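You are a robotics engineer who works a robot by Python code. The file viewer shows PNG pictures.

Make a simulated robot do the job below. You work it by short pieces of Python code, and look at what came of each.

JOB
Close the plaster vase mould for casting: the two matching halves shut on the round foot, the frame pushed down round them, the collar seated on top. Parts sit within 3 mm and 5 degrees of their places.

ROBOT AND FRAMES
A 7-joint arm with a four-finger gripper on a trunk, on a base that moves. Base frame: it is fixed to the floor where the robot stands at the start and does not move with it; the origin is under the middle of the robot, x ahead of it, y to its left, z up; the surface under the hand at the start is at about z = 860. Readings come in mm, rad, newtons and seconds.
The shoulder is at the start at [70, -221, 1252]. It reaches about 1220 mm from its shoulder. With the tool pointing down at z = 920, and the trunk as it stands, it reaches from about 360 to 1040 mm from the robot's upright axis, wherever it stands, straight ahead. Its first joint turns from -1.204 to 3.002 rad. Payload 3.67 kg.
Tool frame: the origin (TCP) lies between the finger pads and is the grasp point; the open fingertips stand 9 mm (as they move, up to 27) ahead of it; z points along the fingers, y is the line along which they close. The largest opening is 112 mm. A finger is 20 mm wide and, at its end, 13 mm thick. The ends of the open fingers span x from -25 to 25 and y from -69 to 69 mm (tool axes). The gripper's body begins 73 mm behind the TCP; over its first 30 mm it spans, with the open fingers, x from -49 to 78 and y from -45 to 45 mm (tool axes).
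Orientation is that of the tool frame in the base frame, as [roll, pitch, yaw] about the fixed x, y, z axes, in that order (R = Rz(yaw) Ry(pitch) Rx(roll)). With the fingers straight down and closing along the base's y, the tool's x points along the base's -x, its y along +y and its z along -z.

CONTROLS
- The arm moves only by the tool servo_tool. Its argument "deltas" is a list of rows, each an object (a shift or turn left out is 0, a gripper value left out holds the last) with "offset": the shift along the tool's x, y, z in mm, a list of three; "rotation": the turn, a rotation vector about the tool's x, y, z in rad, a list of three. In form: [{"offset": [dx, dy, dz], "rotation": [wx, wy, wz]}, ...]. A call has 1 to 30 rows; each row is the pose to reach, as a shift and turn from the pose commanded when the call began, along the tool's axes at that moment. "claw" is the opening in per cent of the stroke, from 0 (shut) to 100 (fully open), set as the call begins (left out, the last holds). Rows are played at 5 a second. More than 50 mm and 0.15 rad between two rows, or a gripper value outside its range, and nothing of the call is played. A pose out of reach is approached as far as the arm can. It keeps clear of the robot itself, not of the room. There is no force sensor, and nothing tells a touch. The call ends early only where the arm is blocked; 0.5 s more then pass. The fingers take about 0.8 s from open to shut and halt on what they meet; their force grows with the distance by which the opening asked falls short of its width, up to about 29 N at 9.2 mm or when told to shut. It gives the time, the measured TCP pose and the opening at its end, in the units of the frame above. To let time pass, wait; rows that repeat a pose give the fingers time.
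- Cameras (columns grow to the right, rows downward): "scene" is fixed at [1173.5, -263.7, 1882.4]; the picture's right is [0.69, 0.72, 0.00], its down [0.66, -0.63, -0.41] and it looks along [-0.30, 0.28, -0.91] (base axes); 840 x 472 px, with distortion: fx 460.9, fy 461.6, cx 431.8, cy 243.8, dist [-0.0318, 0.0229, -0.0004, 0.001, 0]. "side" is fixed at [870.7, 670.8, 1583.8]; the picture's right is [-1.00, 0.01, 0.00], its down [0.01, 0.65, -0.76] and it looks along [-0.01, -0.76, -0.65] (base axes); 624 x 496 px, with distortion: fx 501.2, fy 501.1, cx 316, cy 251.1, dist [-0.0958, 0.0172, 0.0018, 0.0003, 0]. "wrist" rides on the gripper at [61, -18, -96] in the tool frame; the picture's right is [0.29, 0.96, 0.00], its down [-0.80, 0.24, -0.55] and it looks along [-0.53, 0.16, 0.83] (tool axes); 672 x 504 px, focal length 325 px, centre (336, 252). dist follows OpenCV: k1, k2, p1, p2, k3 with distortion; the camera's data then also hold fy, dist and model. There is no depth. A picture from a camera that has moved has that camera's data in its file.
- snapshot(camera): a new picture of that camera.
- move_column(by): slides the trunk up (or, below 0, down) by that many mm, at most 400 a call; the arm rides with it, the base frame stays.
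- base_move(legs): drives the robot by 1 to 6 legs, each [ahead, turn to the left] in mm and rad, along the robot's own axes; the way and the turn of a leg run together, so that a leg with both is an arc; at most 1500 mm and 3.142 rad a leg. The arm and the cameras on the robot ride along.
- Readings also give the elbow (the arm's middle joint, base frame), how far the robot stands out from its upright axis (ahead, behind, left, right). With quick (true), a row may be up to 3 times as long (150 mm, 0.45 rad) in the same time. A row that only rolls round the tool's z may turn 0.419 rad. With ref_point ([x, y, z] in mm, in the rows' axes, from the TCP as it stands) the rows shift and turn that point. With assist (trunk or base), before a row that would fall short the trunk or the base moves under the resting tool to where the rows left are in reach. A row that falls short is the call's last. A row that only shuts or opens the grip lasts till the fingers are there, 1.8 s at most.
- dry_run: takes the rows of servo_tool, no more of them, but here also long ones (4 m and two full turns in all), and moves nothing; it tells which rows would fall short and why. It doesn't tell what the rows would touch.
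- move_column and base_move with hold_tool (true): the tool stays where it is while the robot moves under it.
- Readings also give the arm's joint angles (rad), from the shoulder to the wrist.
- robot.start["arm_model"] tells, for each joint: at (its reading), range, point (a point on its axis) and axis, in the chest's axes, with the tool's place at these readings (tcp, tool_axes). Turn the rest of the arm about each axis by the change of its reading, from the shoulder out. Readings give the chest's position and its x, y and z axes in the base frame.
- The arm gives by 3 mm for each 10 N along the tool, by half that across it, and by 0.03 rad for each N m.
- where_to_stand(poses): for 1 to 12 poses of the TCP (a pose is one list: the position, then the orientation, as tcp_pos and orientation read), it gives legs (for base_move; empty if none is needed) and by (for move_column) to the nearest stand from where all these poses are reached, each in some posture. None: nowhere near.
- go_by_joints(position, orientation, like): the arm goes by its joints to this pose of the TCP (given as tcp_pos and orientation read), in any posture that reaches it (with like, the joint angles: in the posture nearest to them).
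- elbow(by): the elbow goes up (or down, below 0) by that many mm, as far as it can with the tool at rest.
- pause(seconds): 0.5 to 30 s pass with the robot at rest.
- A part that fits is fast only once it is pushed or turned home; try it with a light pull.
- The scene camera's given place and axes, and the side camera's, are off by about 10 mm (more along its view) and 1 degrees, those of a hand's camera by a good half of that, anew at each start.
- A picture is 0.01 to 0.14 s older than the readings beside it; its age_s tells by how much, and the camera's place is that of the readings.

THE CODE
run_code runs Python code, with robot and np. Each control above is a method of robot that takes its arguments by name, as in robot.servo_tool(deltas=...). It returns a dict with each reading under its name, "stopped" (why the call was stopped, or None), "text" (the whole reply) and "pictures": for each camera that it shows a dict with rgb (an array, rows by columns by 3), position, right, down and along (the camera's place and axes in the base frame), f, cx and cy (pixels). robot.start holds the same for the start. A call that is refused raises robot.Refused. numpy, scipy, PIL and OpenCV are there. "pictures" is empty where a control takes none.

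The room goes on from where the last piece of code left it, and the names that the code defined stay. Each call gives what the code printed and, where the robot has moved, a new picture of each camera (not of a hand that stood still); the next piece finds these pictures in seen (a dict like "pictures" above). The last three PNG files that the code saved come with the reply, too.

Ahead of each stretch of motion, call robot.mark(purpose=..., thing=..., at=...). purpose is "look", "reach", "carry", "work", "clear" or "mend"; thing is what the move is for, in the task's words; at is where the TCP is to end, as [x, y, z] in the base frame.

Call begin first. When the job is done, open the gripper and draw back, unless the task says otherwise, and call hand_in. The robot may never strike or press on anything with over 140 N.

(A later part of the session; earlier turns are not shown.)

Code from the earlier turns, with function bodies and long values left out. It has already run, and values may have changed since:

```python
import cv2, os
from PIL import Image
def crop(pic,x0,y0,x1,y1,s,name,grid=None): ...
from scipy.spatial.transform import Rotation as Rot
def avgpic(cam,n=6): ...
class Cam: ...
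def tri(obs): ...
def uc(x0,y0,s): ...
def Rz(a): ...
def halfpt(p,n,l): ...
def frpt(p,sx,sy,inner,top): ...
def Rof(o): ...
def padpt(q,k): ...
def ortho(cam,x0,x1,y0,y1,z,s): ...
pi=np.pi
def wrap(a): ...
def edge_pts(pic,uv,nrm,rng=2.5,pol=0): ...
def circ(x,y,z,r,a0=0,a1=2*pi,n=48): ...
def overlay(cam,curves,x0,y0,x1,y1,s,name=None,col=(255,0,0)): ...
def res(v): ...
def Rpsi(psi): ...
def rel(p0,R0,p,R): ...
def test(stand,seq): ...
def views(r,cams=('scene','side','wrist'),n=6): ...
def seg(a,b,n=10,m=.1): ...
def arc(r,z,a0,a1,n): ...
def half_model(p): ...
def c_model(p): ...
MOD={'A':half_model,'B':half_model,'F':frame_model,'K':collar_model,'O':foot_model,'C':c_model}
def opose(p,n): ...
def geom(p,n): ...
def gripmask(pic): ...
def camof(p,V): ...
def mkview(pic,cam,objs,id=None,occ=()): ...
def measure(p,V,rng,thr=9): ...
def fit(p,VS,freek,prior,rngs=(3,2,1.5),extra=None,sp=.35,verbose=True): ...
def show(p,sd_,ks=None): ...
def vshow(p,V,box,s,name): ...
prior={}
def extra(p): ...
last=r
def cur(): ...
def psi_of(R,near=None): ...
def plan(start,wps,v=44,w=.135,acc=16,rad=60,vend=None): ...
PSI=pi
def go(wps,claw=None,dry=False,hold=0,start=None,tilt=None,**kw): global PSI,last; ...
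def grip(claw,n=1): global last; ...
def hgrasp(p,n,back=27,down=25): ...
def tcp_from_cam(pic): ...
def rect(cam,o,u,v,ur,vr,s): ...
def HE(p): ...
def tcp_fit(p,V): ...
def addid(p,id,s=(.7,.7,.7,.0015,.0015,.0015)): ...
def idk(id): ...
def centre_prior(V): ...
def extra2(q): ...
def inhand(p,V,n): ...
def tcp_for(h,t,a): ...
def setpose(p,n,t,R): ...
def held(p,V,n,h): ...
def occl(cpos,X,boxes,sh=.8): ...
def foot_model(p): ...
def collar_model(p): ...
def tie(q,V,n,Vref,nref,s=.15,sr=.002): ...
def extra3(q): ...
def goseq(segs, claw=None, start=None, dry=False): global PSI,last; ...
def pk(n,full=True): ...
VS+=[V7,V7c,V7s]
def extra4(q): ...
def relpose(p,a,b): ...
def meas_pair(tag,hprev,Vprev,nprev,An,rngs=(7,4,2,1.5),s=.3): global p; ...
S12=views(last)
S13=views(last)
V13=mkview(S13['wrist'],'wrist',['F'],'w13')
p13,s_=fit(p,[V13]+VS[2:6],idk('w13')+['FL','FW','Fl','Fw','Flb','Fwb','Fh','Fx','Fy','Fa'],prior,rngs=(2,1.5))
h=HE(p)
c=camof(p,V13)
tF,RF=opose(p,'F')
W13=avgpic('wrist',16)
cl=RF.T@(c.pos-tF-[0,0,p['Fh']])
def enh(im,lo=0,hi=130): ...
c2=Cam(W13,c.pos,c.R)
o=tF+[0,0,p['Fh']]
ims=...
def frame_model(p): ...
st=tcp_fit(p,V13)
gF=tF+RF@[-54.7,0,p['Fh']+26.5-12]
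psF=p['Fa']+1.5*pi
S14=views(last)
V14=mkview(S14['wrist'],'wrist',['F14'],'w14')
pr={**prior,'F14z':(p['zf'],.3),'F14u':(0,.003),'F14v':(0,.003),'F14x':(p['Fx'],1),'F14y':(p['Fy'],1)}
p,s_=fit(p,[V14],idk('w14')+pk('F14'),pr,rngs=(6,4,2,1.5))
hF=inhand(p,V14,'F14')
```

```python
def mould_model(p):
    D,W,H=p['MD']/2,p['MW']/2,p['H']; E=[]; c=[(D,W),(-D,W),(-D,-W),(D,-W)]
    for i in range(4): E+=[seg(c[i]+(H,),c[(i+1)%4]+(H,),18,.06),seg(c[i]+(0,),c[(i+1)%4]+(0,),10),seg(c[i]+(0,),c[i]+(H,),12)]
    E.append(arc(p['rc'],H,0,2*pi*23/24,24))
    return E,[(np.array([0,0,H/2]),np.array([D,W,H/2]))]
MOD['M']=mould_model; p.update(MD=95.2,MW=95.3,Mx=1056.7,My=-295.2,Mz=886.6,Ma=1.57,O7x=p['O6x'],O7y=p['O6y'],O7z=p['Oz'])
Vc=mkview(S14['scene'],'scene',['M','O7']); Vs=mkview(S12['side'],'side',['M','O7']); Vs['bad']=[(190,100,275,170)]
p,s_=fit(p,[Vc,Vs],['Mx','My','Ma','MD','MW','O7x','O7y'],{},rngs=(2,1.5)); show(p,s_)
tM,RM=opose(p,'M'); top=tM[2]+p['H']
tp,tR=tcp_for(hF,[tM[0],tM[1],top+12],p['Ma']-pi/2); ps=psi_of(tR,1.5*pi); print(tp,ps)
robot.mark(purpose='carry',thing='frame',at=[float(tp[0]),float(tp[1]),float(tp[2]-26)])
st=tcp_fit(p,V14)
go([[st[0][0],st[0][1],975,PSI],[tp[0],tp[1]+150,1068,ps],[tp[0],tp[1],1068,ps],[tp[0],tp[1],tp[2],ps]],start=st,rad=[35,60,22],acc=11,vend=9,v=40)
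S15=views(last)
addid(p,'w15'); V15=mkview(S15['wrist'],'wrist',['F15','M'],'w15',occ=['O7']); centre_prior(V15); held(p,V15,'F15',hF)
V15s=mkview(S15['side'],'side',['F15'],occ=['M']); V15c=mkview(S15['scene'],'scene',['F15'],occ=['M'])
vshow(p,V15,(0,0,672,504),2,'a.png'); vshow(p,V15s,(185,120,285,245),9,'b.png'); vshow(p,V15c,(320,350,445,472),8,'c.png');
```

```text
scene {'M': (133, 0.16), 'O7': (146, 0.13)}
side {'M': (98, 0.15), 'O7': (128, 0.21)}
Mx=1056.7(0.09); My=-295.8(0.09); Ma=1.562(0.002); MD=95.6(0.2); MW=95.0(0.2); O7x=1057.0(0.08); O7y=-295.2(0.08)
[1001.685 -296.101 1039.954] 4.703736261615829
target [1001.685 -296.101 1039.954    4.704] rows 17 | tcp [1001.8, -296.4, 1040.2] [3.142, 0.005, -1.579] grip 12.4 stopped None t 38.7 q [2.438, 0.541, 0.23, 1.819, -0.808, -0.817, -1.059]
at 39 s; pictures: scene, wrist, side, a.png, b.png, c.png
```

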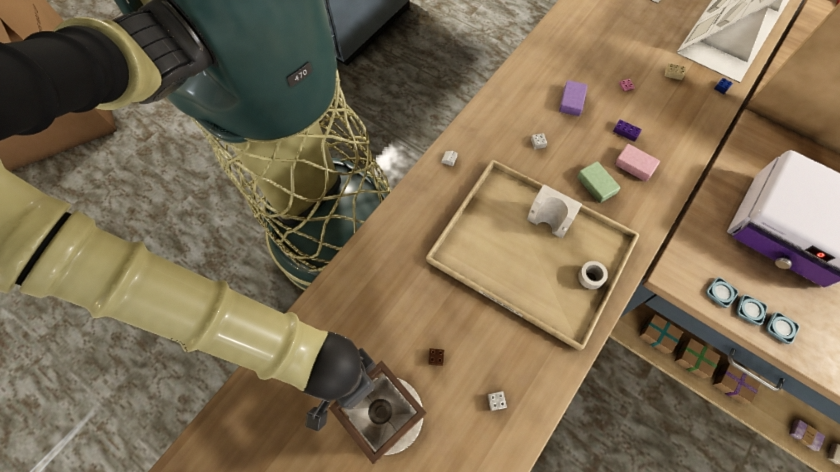

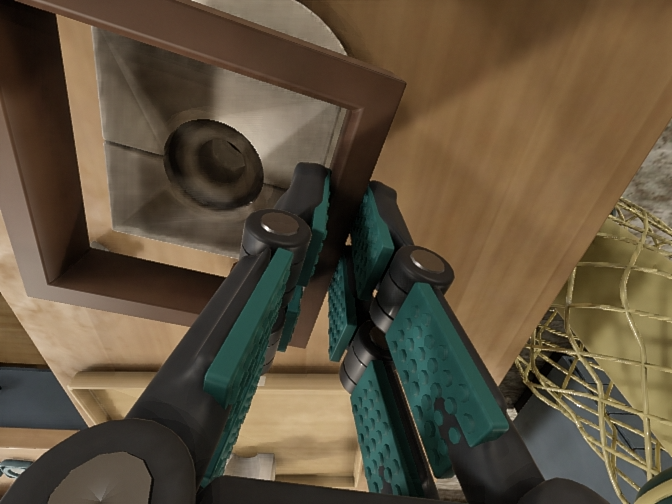

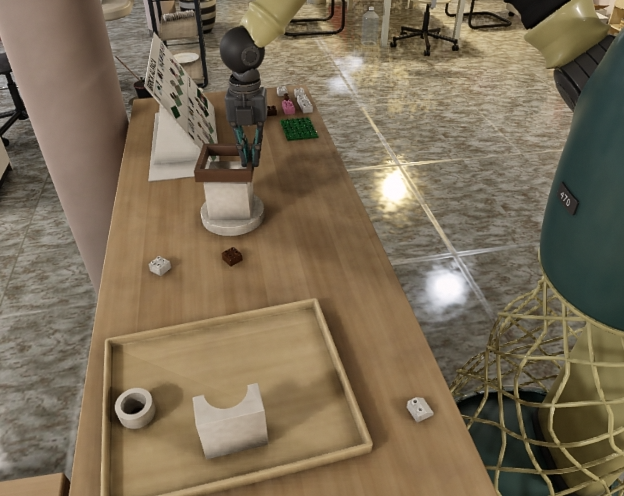

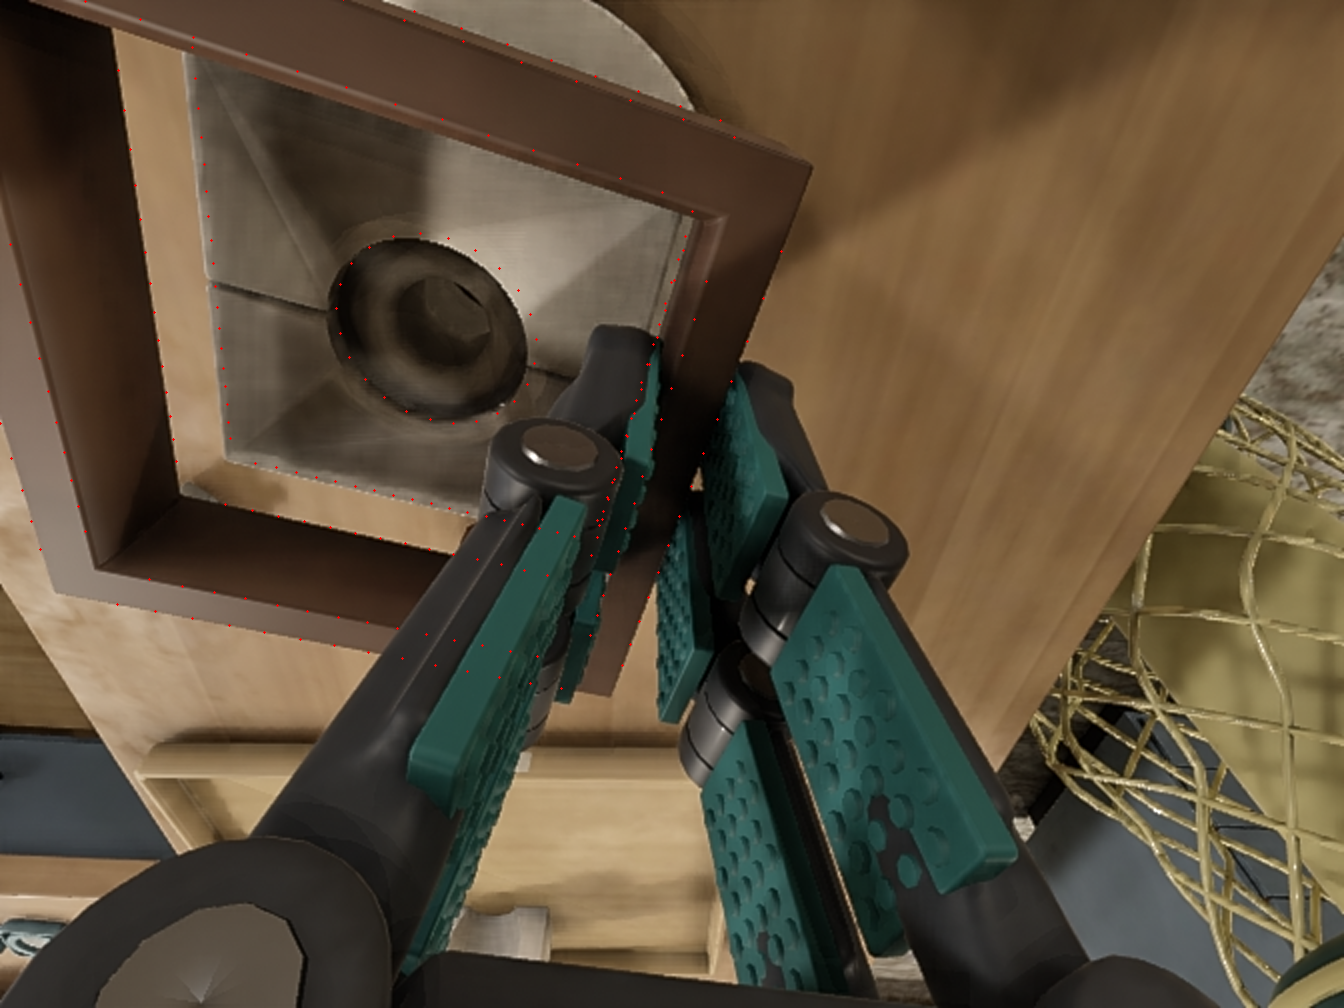

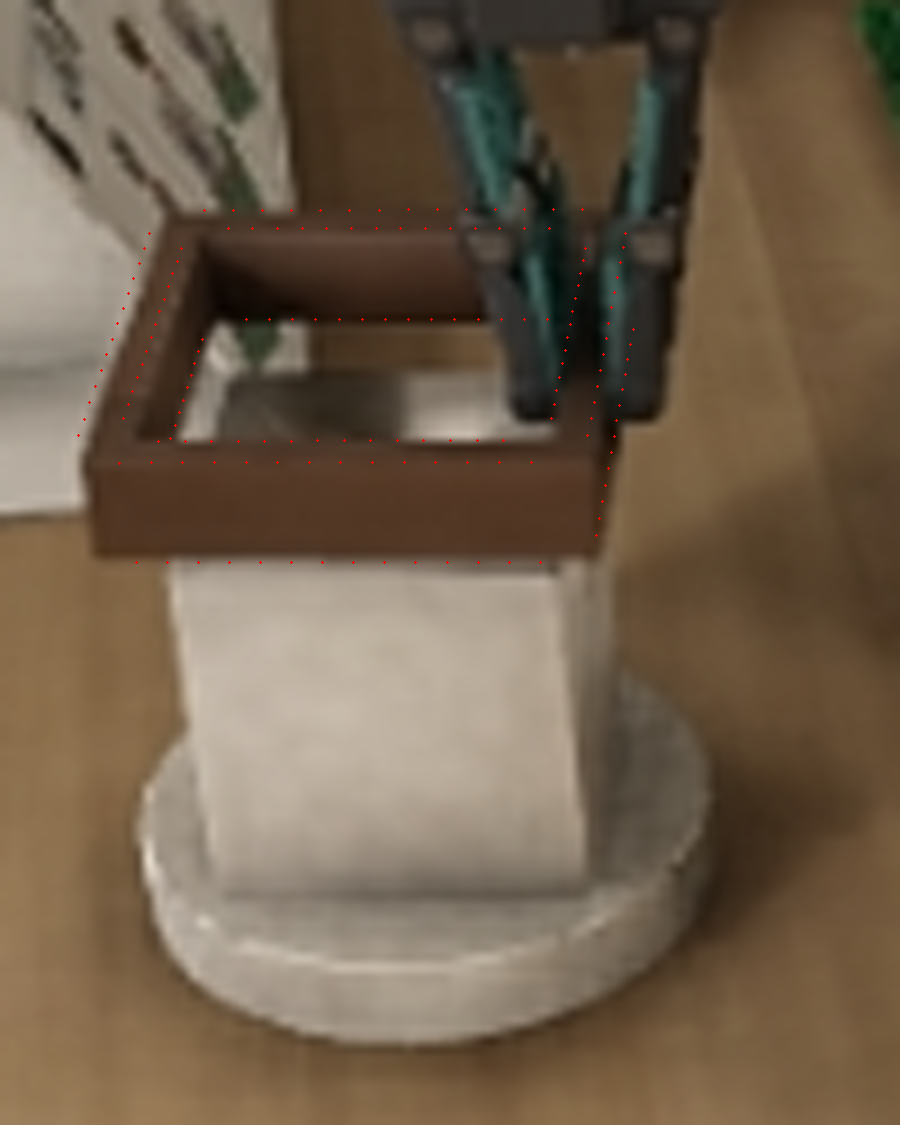

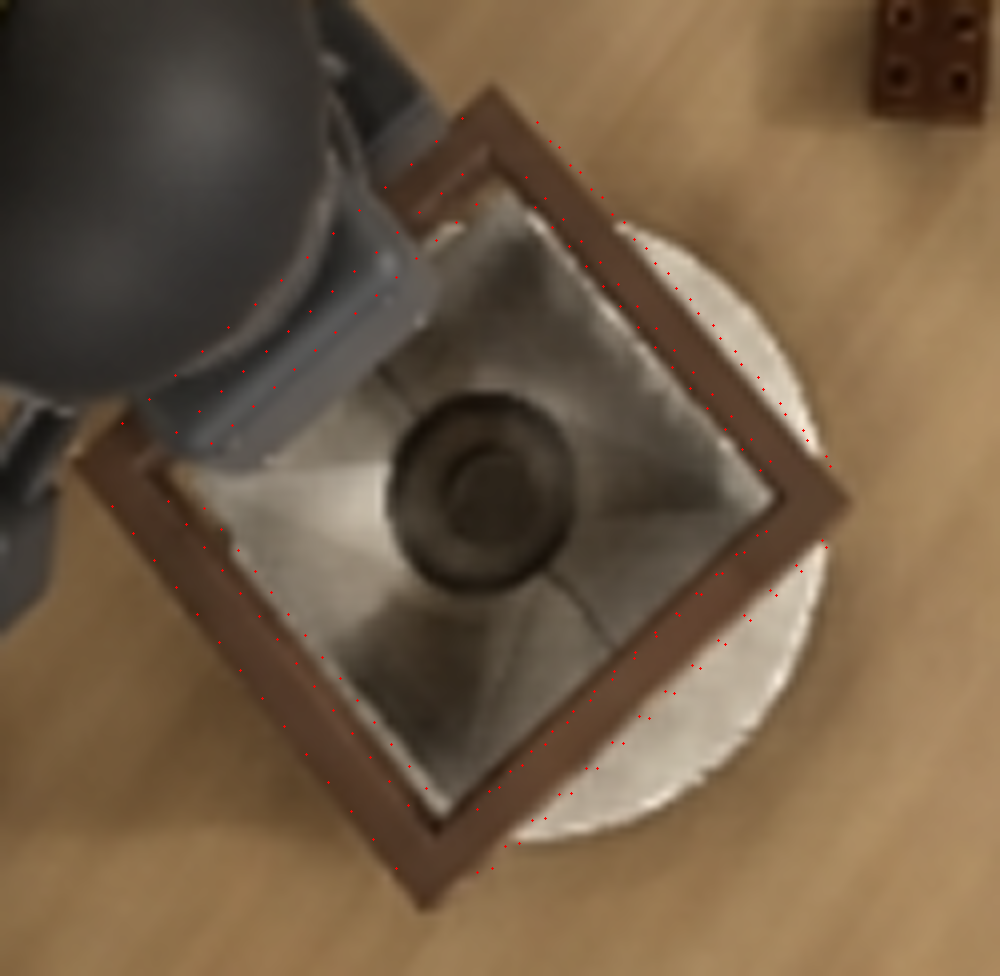

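```python
V15c['bad']=[(300,340,376,409)]; V15s['bad']=[(234,100,265,168)]
pr={**prior,**{k:(0,1.2 if i<3 else .0015) for i,k in enumerate(idk('w15'))},'Ma':(p['Ma'],.003)}
def relF(p,n):
    ta,Ra=opose(p,'M'); tb,Rb=opose(p,n); return tb-ta-[0,0,p['H']],Rot.from_matrix(Rb@Rz(pi/2)@Ra.T).as_rotvec()
pa,s_=fit(p,[V15],idk('w15')+pk('F15')+['Ma'],pr,rngs=(6,4,2,1.5),extra=lambda q:tie(q,V15,'F15',V14,'F14',1,.01)); print('wrist only',relF(pa,'F15'))
pb,s_=fit(p,[V15c,V15s],pk('F15'),pr,rngs=(2,1.5,1.2),extra=lambda q:tie(q,V15,'F15',V14,'F14',2,.005)); print('fixed only',relF(pb,'F15'))
p,s_=fit(pa,[V15,V15c,V15s],idk('w15')+pk('F15')+['Ma'],pr,rngs=(2,1.5),extra=lambda q:tie(q,V15,'F15',V14,'F14',1,.01)); show(p,s_); print('all',relF(p,'F15'))
print(inhand(p,V15,'F15')[0],tcp_fit(p,V15)[0])
vshow(p,V15,(0,0,430,360),3,'a.png');
```

```text
w15 {'F15': (90, 0.19), 'M': (39, 0.15)}
wrist only (array([2.308, 2.365, 9.73 ]), array([ 0.006, -0.006, -0.001]))
scene {'F15': (137, 0.27)}
side {'F15': (87, 0.21)}
fixed only (array([-0.294, -0.295, 11.666]), array([ 0.013, -0.006, -0.003]))
w15 {'F15': (91, 0.14), 'M': (48, 0.43)}
scene {'F15': (138, 0.32)}
side {'F15': (90, 0.34)}
w15_0=2.48(0.2); w15_1=-0.7417(0.2); w15_2=-0.4149(0.2); w15_3=-0.0005956(0.001); w15_4=-0.001936(0.001); w15_5=-0.00136(0.001); F15x=1056.9(0.07); F15y=-296.0(0.07); F15z=998.5(0.1); F15a=-0.009729(0.001); F15u=0.007662(0.002); F15v=-0.01289(0.002); Ma=1.562(0.002)
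all (array([ 0.164, -0.232, 12.633]), array([ 0.008, -0.013, -0.001]))
[ -0.775 -55.11   42.357] [1001.702 -296.56  1040.748]
at 39 s; pictures: a.png
```

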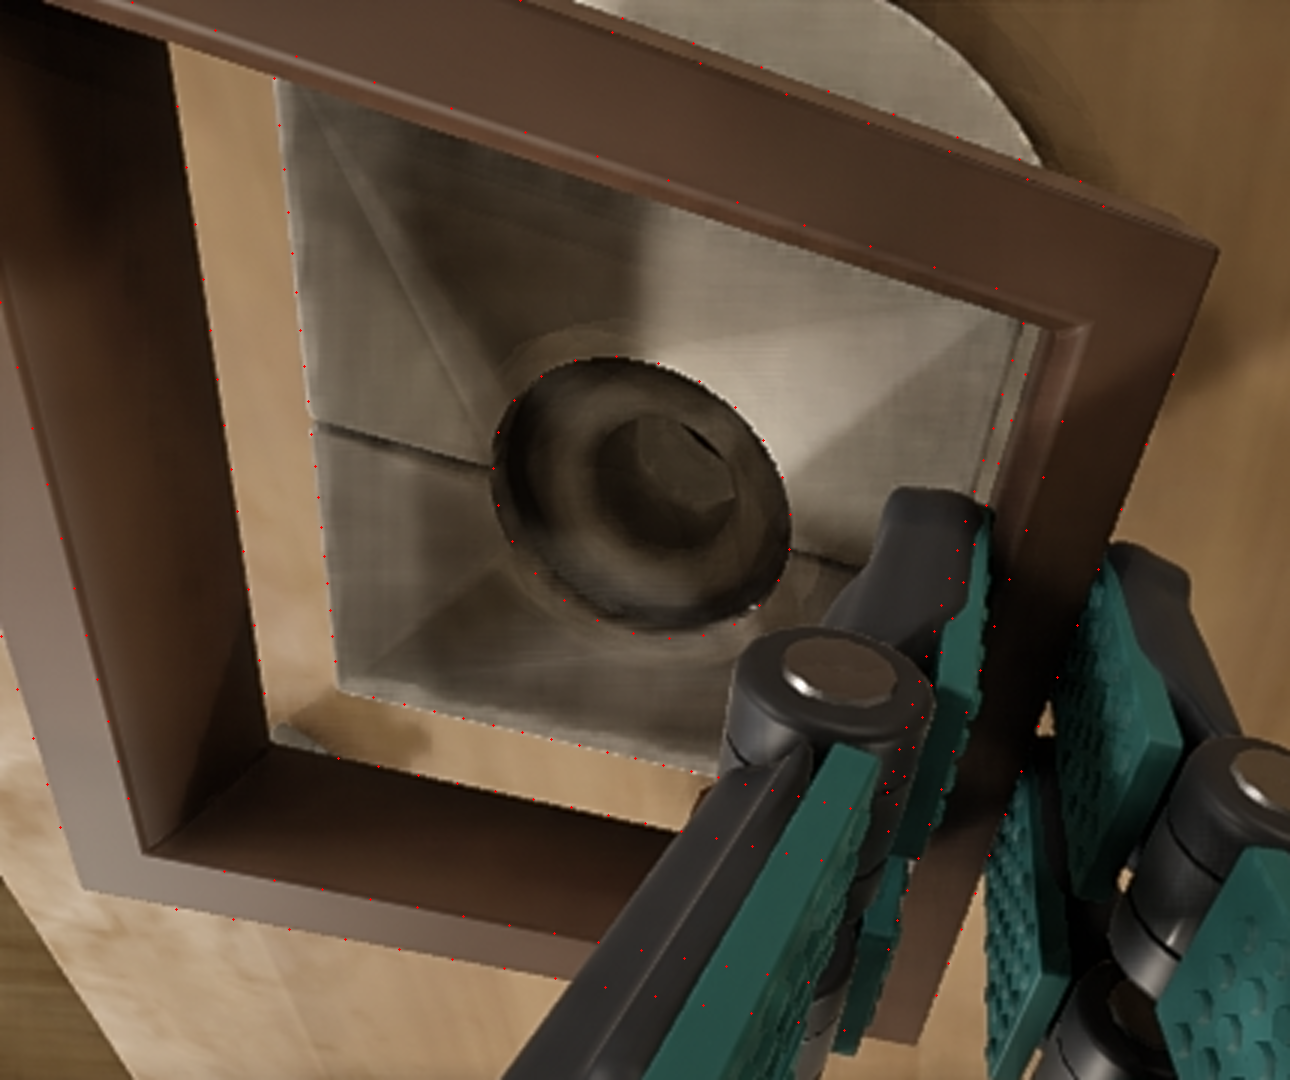

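```python
st=tcp_fit(p,V15); ps=psi_of(st[1],PSI)
tp=st[0]+[0,.25,-26.0]
robot.mark(purpose='carry',thing='frame',at=[float(a) for a in tp])
go([list(tp)+[ps+.001]],start=st,v=6,acc=4,vend=3)
S16=views(last)
addid(p,'w16'); V16=mkview(S16['wrist'],'wrist',['F16','M'],'w16',occ=['O7']); centre_prior(V16); held(p,V16,'F16',inhand(p,V15,'F15'))
V16s=mkview(S16['side'],'side',['F16','M']); V16c=mkview(S16['scene'],'scene',['F16','M'])
vshow(p,V16,(0,0,430,360),3,'a.png'); vshow(p,V16s,(185,120,285,245),9,'b.png'); vshow(p,V16c,(320,350,445,472),8,'c.png');
```

```text
target [1001.702 -296.31  1014.748    4.704] rows 6 | tcp [1002.4, -297.4, 1013.4] [3.139, -0.008, -1.577] grip 12.4 stopped None t 40.2 q [2.398, 0.534, 0.229, 1.819, -0.841, -0.784, -1.031]
at 40 s; pictures: scene, wrist, side, a.png, b.png, c.png
```

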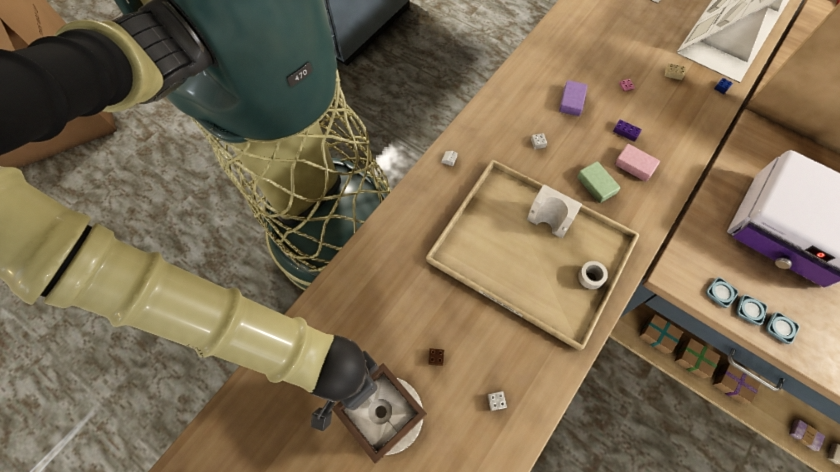

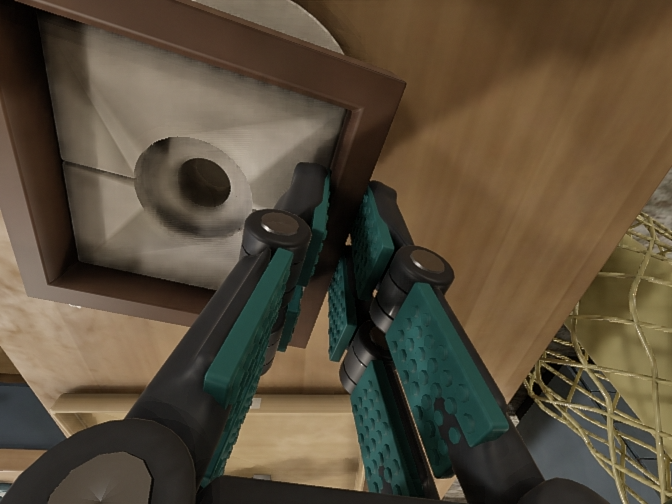

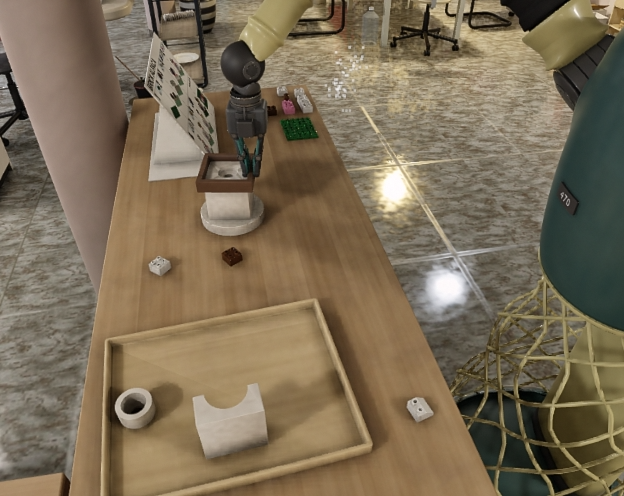

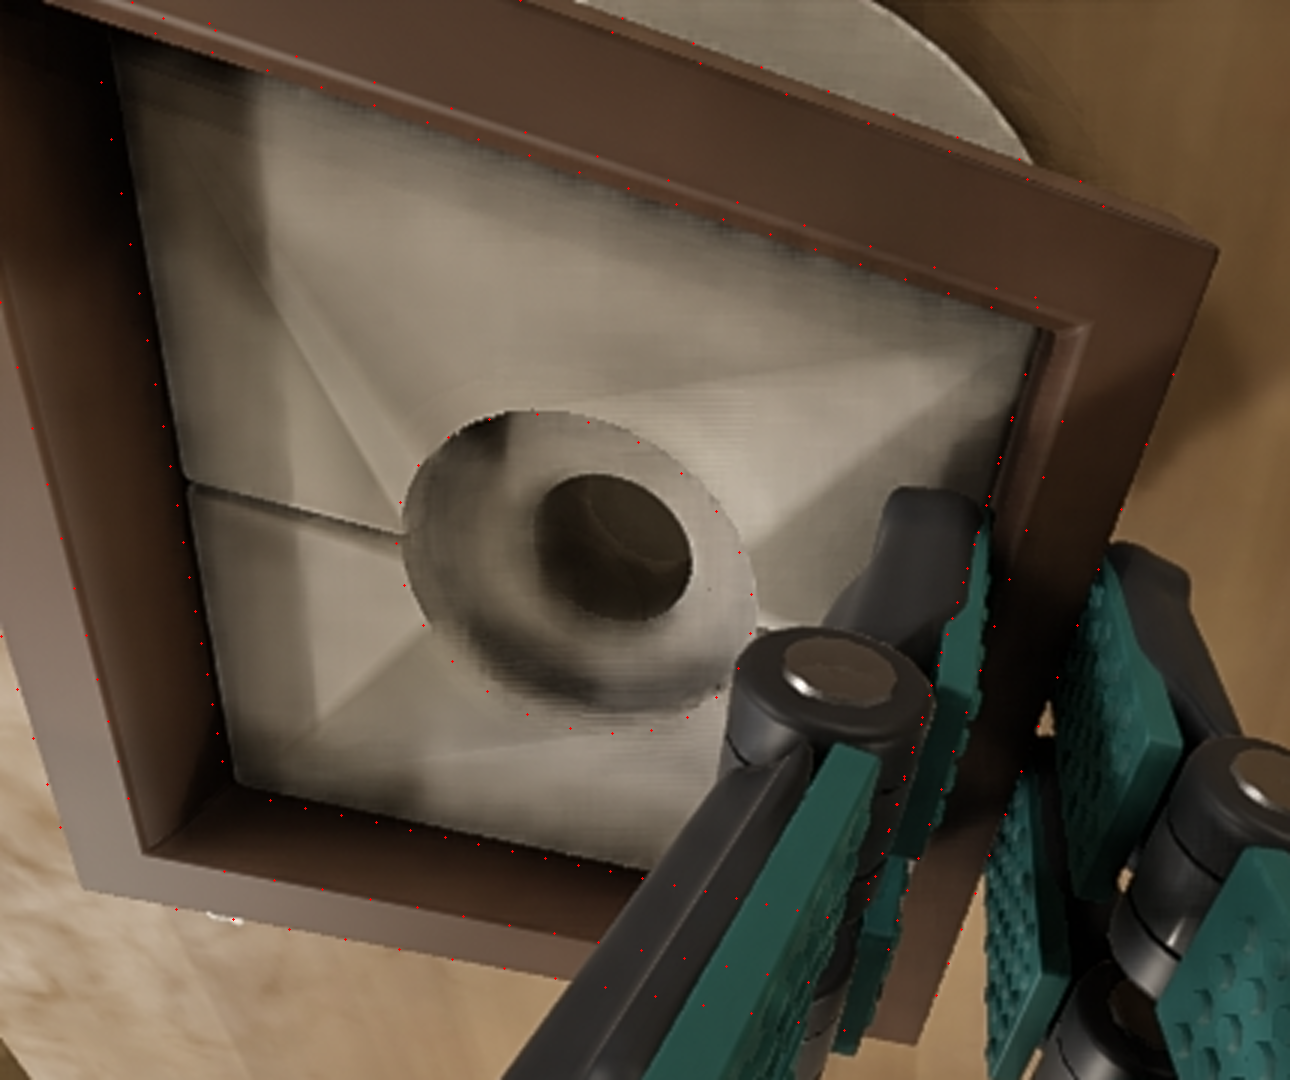

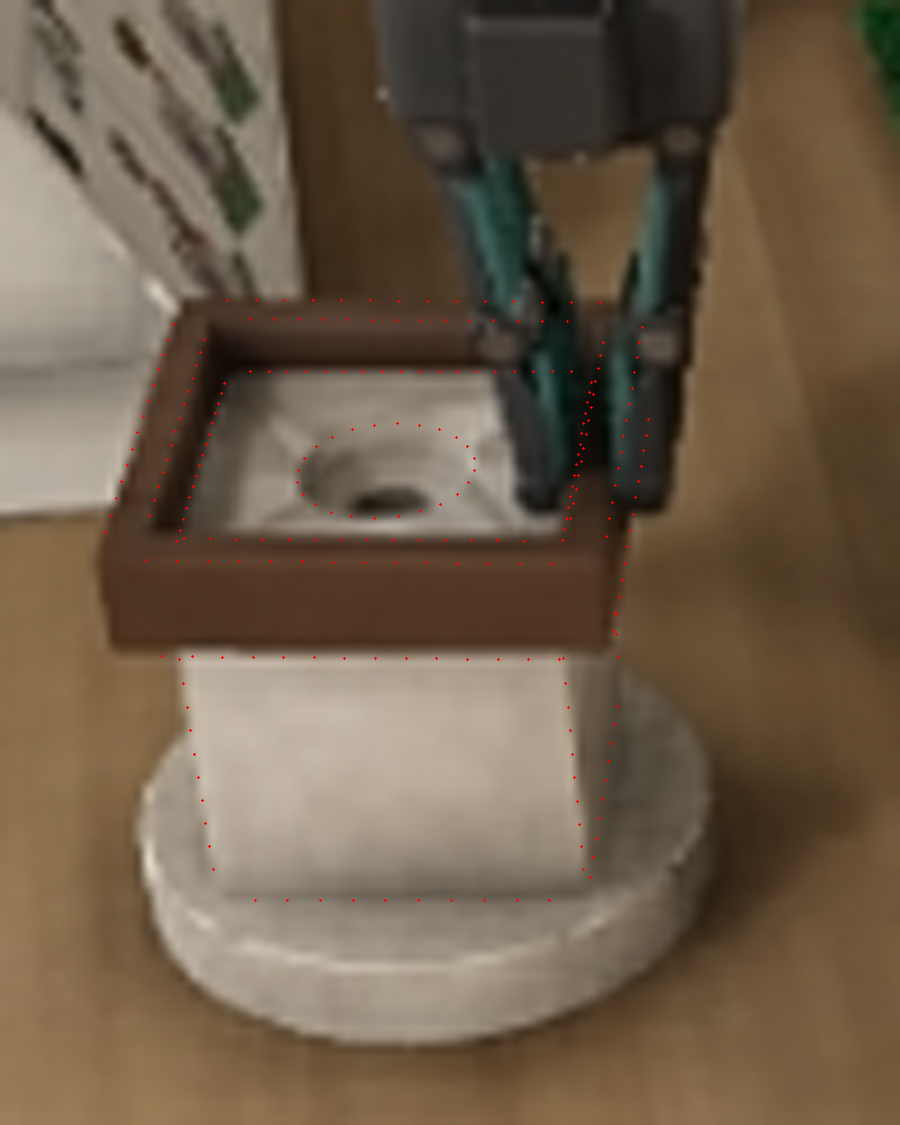

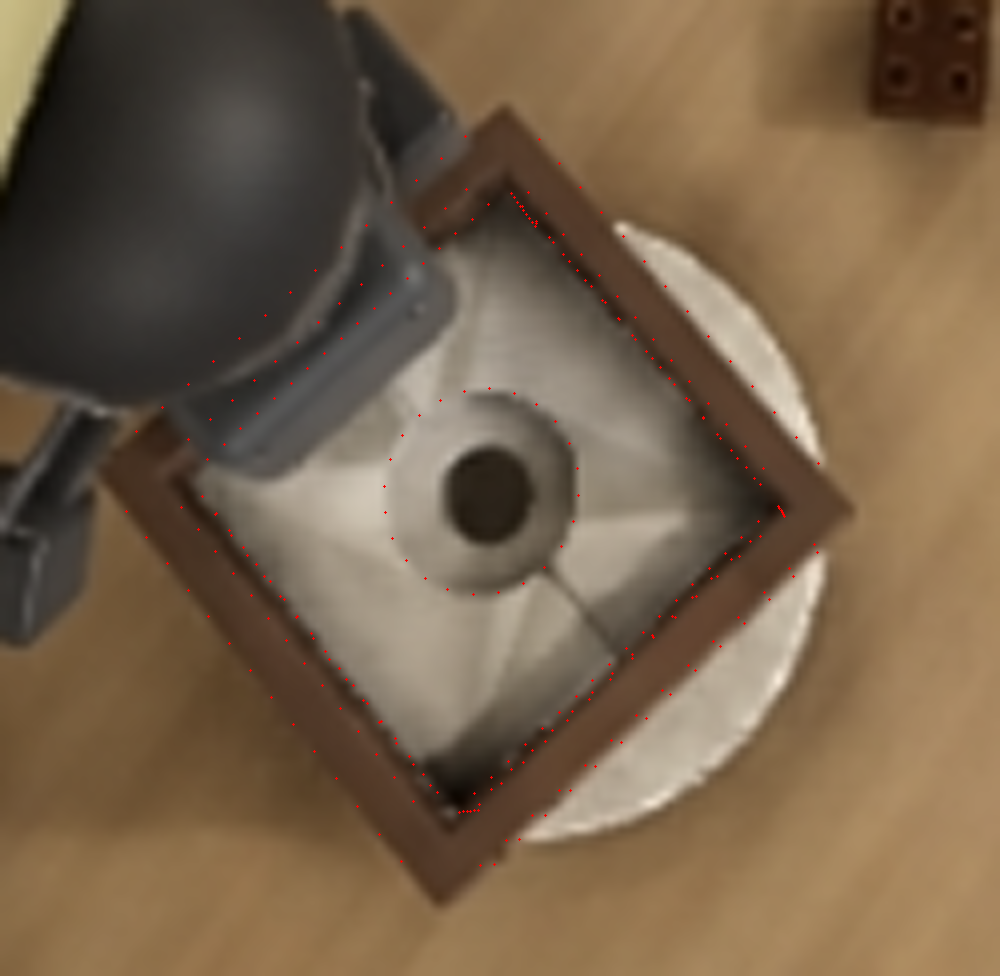

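```python
a,_=cur()
robot.mark(purpose='clear',thing='frame',at=[float(x) for x in a])
grip(20)
S17=views(last)
crop(S17['side'],185,120,285,245,9,'b.png'); crop(S17['scene'],320,350,445,472,8,'c.png');
```

```text
tcp [1002.7, -297.0, 1013.9] [3.139, -0.008, -1.577] grip 21.9 stopped None t 41.1
at 41 s; pictures: scene, wrist, side, b.png, c.png
```

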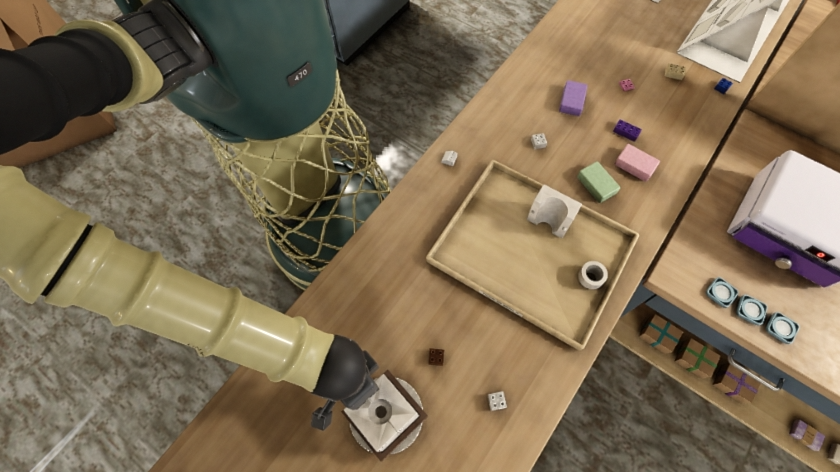

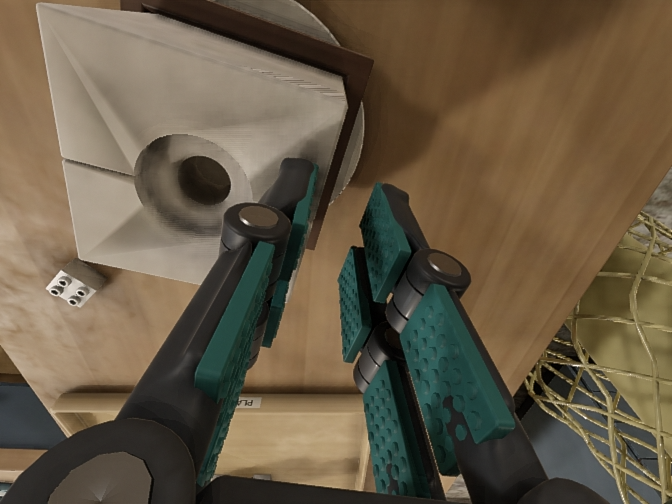

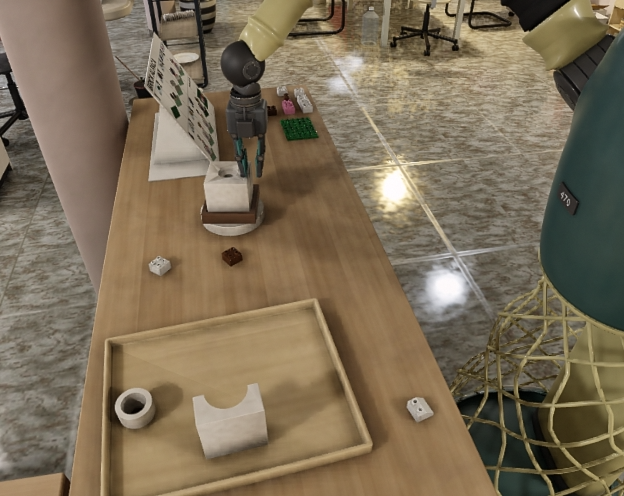

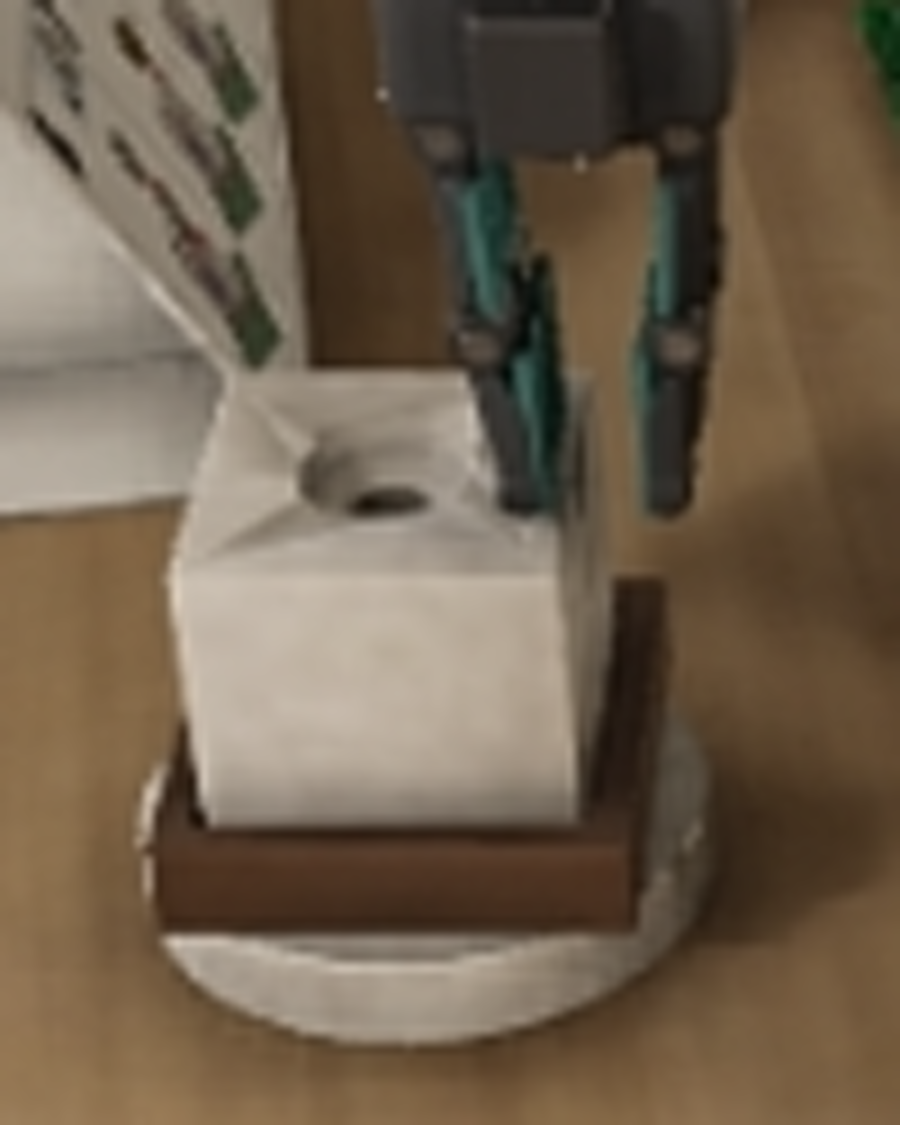

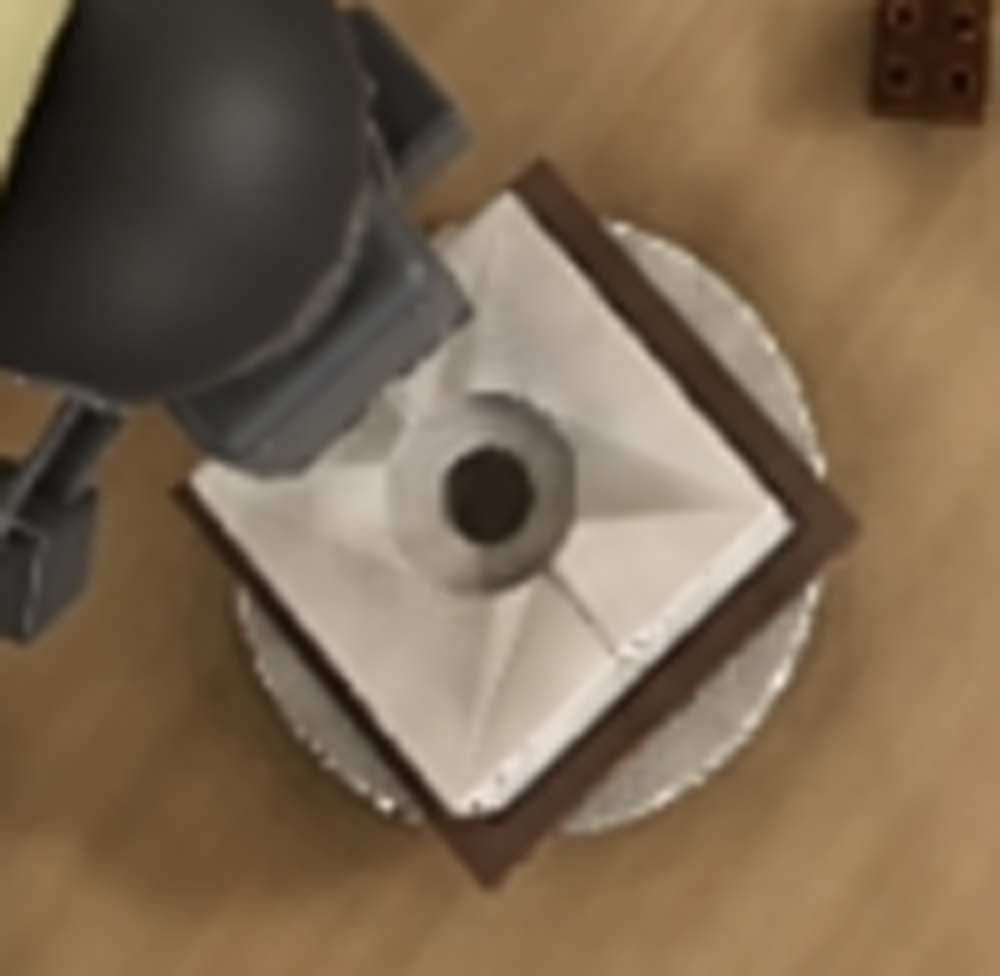

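```python
S17=views(last,n=12)
p.update(F17x=p['Mx'],F17y=p['My'],F17z=p['Mz'],F17a=p['Ma']-pi/2,F17u=0.,F17v=0.)
for k in 'xyza': p['M17'+k]=p['M'+k]
for k in 'xyz': p['O17'+k]=p['O7'+k]
addid(p,'w17'); V17=mkview(S17['wrist'],'wrist',['F17','M17','O17'],'w17'); centre_prior(V17)
V17s=mkview(S17['side'],'side',['F17','M17','O17']); V17c=mkview(S17['scene'],'scene',['F17','M17','O17'])
V17c['bad']=[(300,340,380,410)]; V17s['bad']=[(236,100,265,178)]
pr={**prior,**{k:(0,1.2 if i<3 else .0015) for i,k in enumerate(idk('w17'))}}
p,s_=fit(p,[V17],idk('w17'),pr,rngs=(6,3,2))
p,s_=fit(p,[V17,V17s,V17c],idk('w17')+pk('F17')+['M17x','M17y','M17a','O17x','O17y'],pr,rngs=(2.5,2,1.5)); show(p,s_)
print('frame bottom above mould bottom',p['F17z']-p['M17z'])
vshow(p,V17,(20,0,400,300),3,'a.png'); vshow(p,V17s,(190,155,275,245),12,'b.png'); crop(S17['side'],190,155,275,245,12,'c.png');
```

```text
w17 {'F17': (31, 0.29), 'M17': (84, 0.22), 'O17': (34, 0.13)}
w17 {'F17': (26, 0.12), 'M17': (83, 0.22), 'O17': (34, 0.12)}
side {'F17': (66, 0.2), 'M17': (91, 0.12), 'O17': (103, 0.34)}
scene {'F17': (104, 0.21), 'M17': (115, 0.21), 'O17': (93, 0.2)}
w17_0=0.1602(0.2); w17_1=1.285(0.2); w17_2=-1.001(0.1); w17_3=0.0009625(0.0008); w17_4=-0.0002952(0.001); w17_5=-0.0005827(0.001); F17x=1056.1(0.2); F17y=-295.1(0.1); F17z=884.6(0.3); F17a=-0.007997(0.002); F17u=0.01837(0.004); F17v=0.02147(0.007); M17x=1056.8(0.08); M17y=-295.9(0.07); M17a=1.562(0.001); O17x=1057.0(0.09); O17y=-295.4(0.08)
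frame bottom above mould bottom -2.0113751486200044
at 41 s; pictures: a.png, b.png, c.png
```

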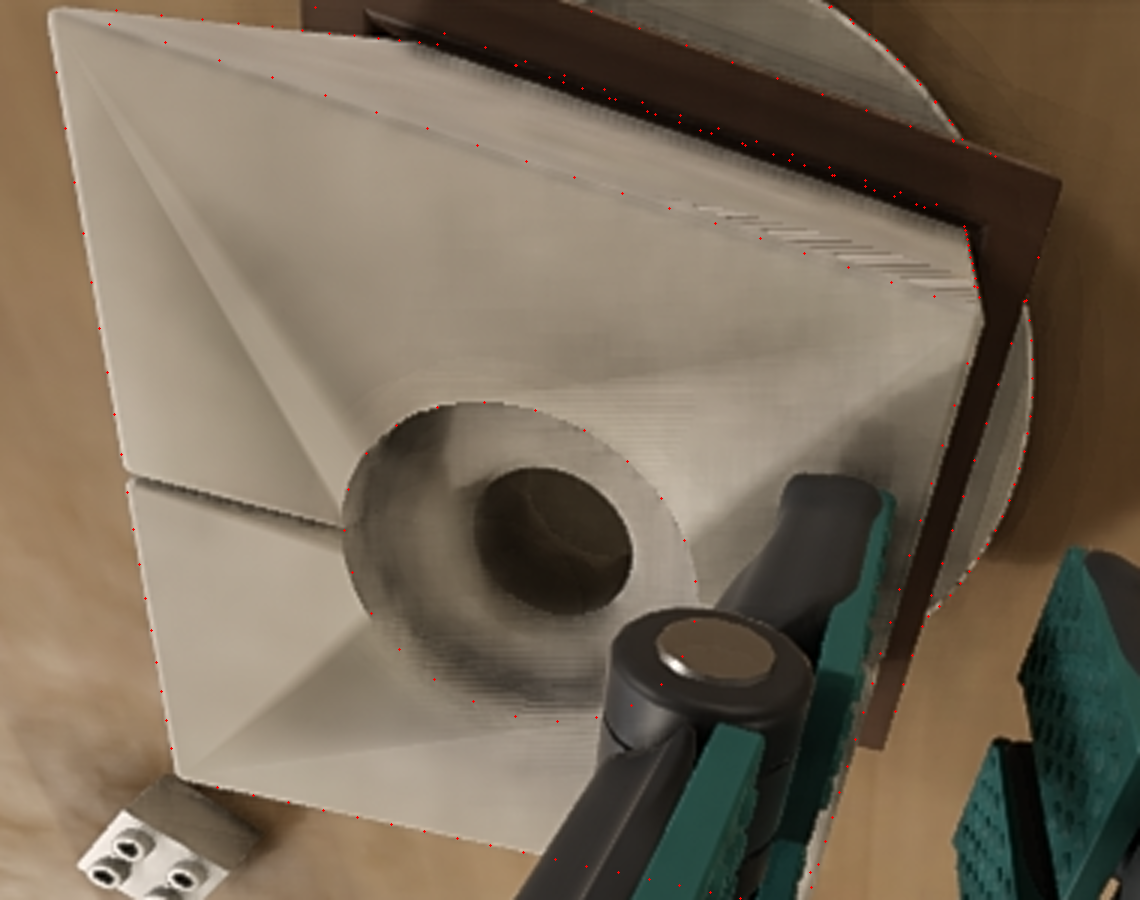

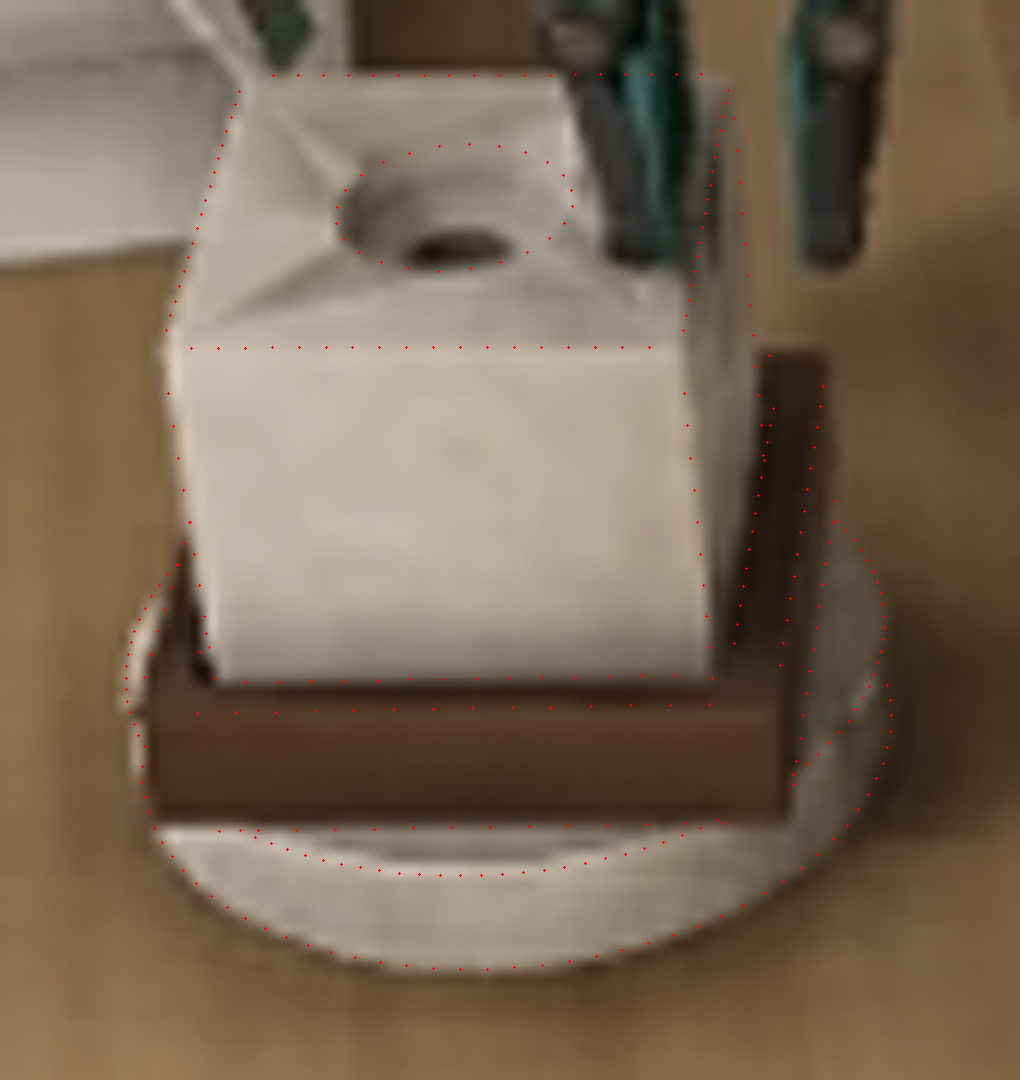

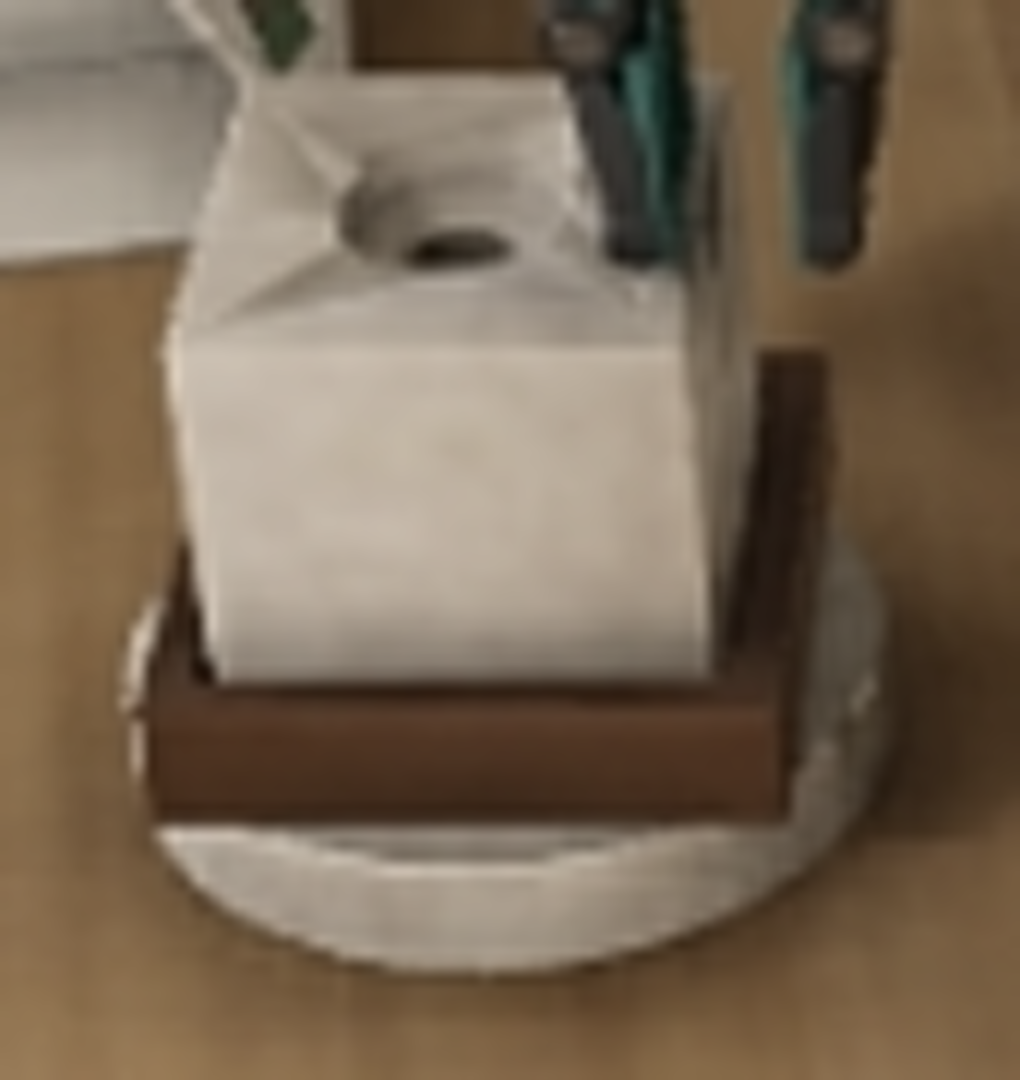

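```python
c=camof(p,V17)
a=crop(S17['wrist'],350,40,390,80,12,'a.png',10); b=crop(S17['wrist'],295,225,335,265,12,'a.png',10); d=crop(S17['wrist'],110,0,150,40,12,'a.png',10)
Image.fromarray(enh(np.hstack([a,b,d]),0,160).astype(np.uint8)).save('a.png')
# outer top edges only
def frame_outer(p):
    E,B=frame_model(p); L,W,h=p['FL']/2,p['FW']/2,p['Fh']; c=[(L,W),(-L,W),(-L,-W),(L,-W)]
    return [seg(c[i]+(h,),c[(i+1)%4]+(h,),60,.015) for i in range(4)],B
MOD['G']=frame_outer
q=dict(p); q.update(Gx=p['Mx'],Gy=p['My'],Gz=p['Mz'],Ga=p['Ma']-pi/2)
Vg=mkview(S17['wrist'],'wrist',['G','M17','O17'],'w17'); Vg['mask']=None; Vg['bad']=[(190,150,322,232),(190,232,303,504),(322,150,335,200)]
q,s_=fit(q,[Vg],idk('w17')+['Gx','Gy','Gz','Ga'],pr,rngs=(2,1.5,1.2)); show(q,s_); print('frame - mould',q['Gx']-q['M17x'],q['Gy']-q['M17y'],q['Gz']-q['M17z'],q['Ga']+pi/2-q['M17a'])
vshow(q,Vg,(100,0,400,270),4,'b.png')
q2=dict(p); q2.update(F17x=q['Gx'],F17y=q['Gy'],F17z=p['Mz'],F17u=0,F17v=0,F17a=q['Ga']); vshow(q2,V17s,(190,155,275,245),12,'c.png');
```

```text
w17 {'G': (92, 0.08), 'M17': (74, 0.21), 'O17': (31, 0.11)}
w17_0=0.2278(0.1); w17_1=1.244(0.1); w17_2=-0.9975(0.07); w17_3=0.0007925(0.0006); w17_4=-0.0006214(0.0007); w17_5=-0.0007325(0.0009); Gx=1056.7(0.06); Gy=-295.6(0.05); Gz=886.2(0.2); Ga=-0.006482(0.001)
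frame - mould -0.07829537418569998 0.2377477850906189 -0.39477099811858807 0.0019068324324700292
at 41 s; pictures: a.png, b.png, c.png
```

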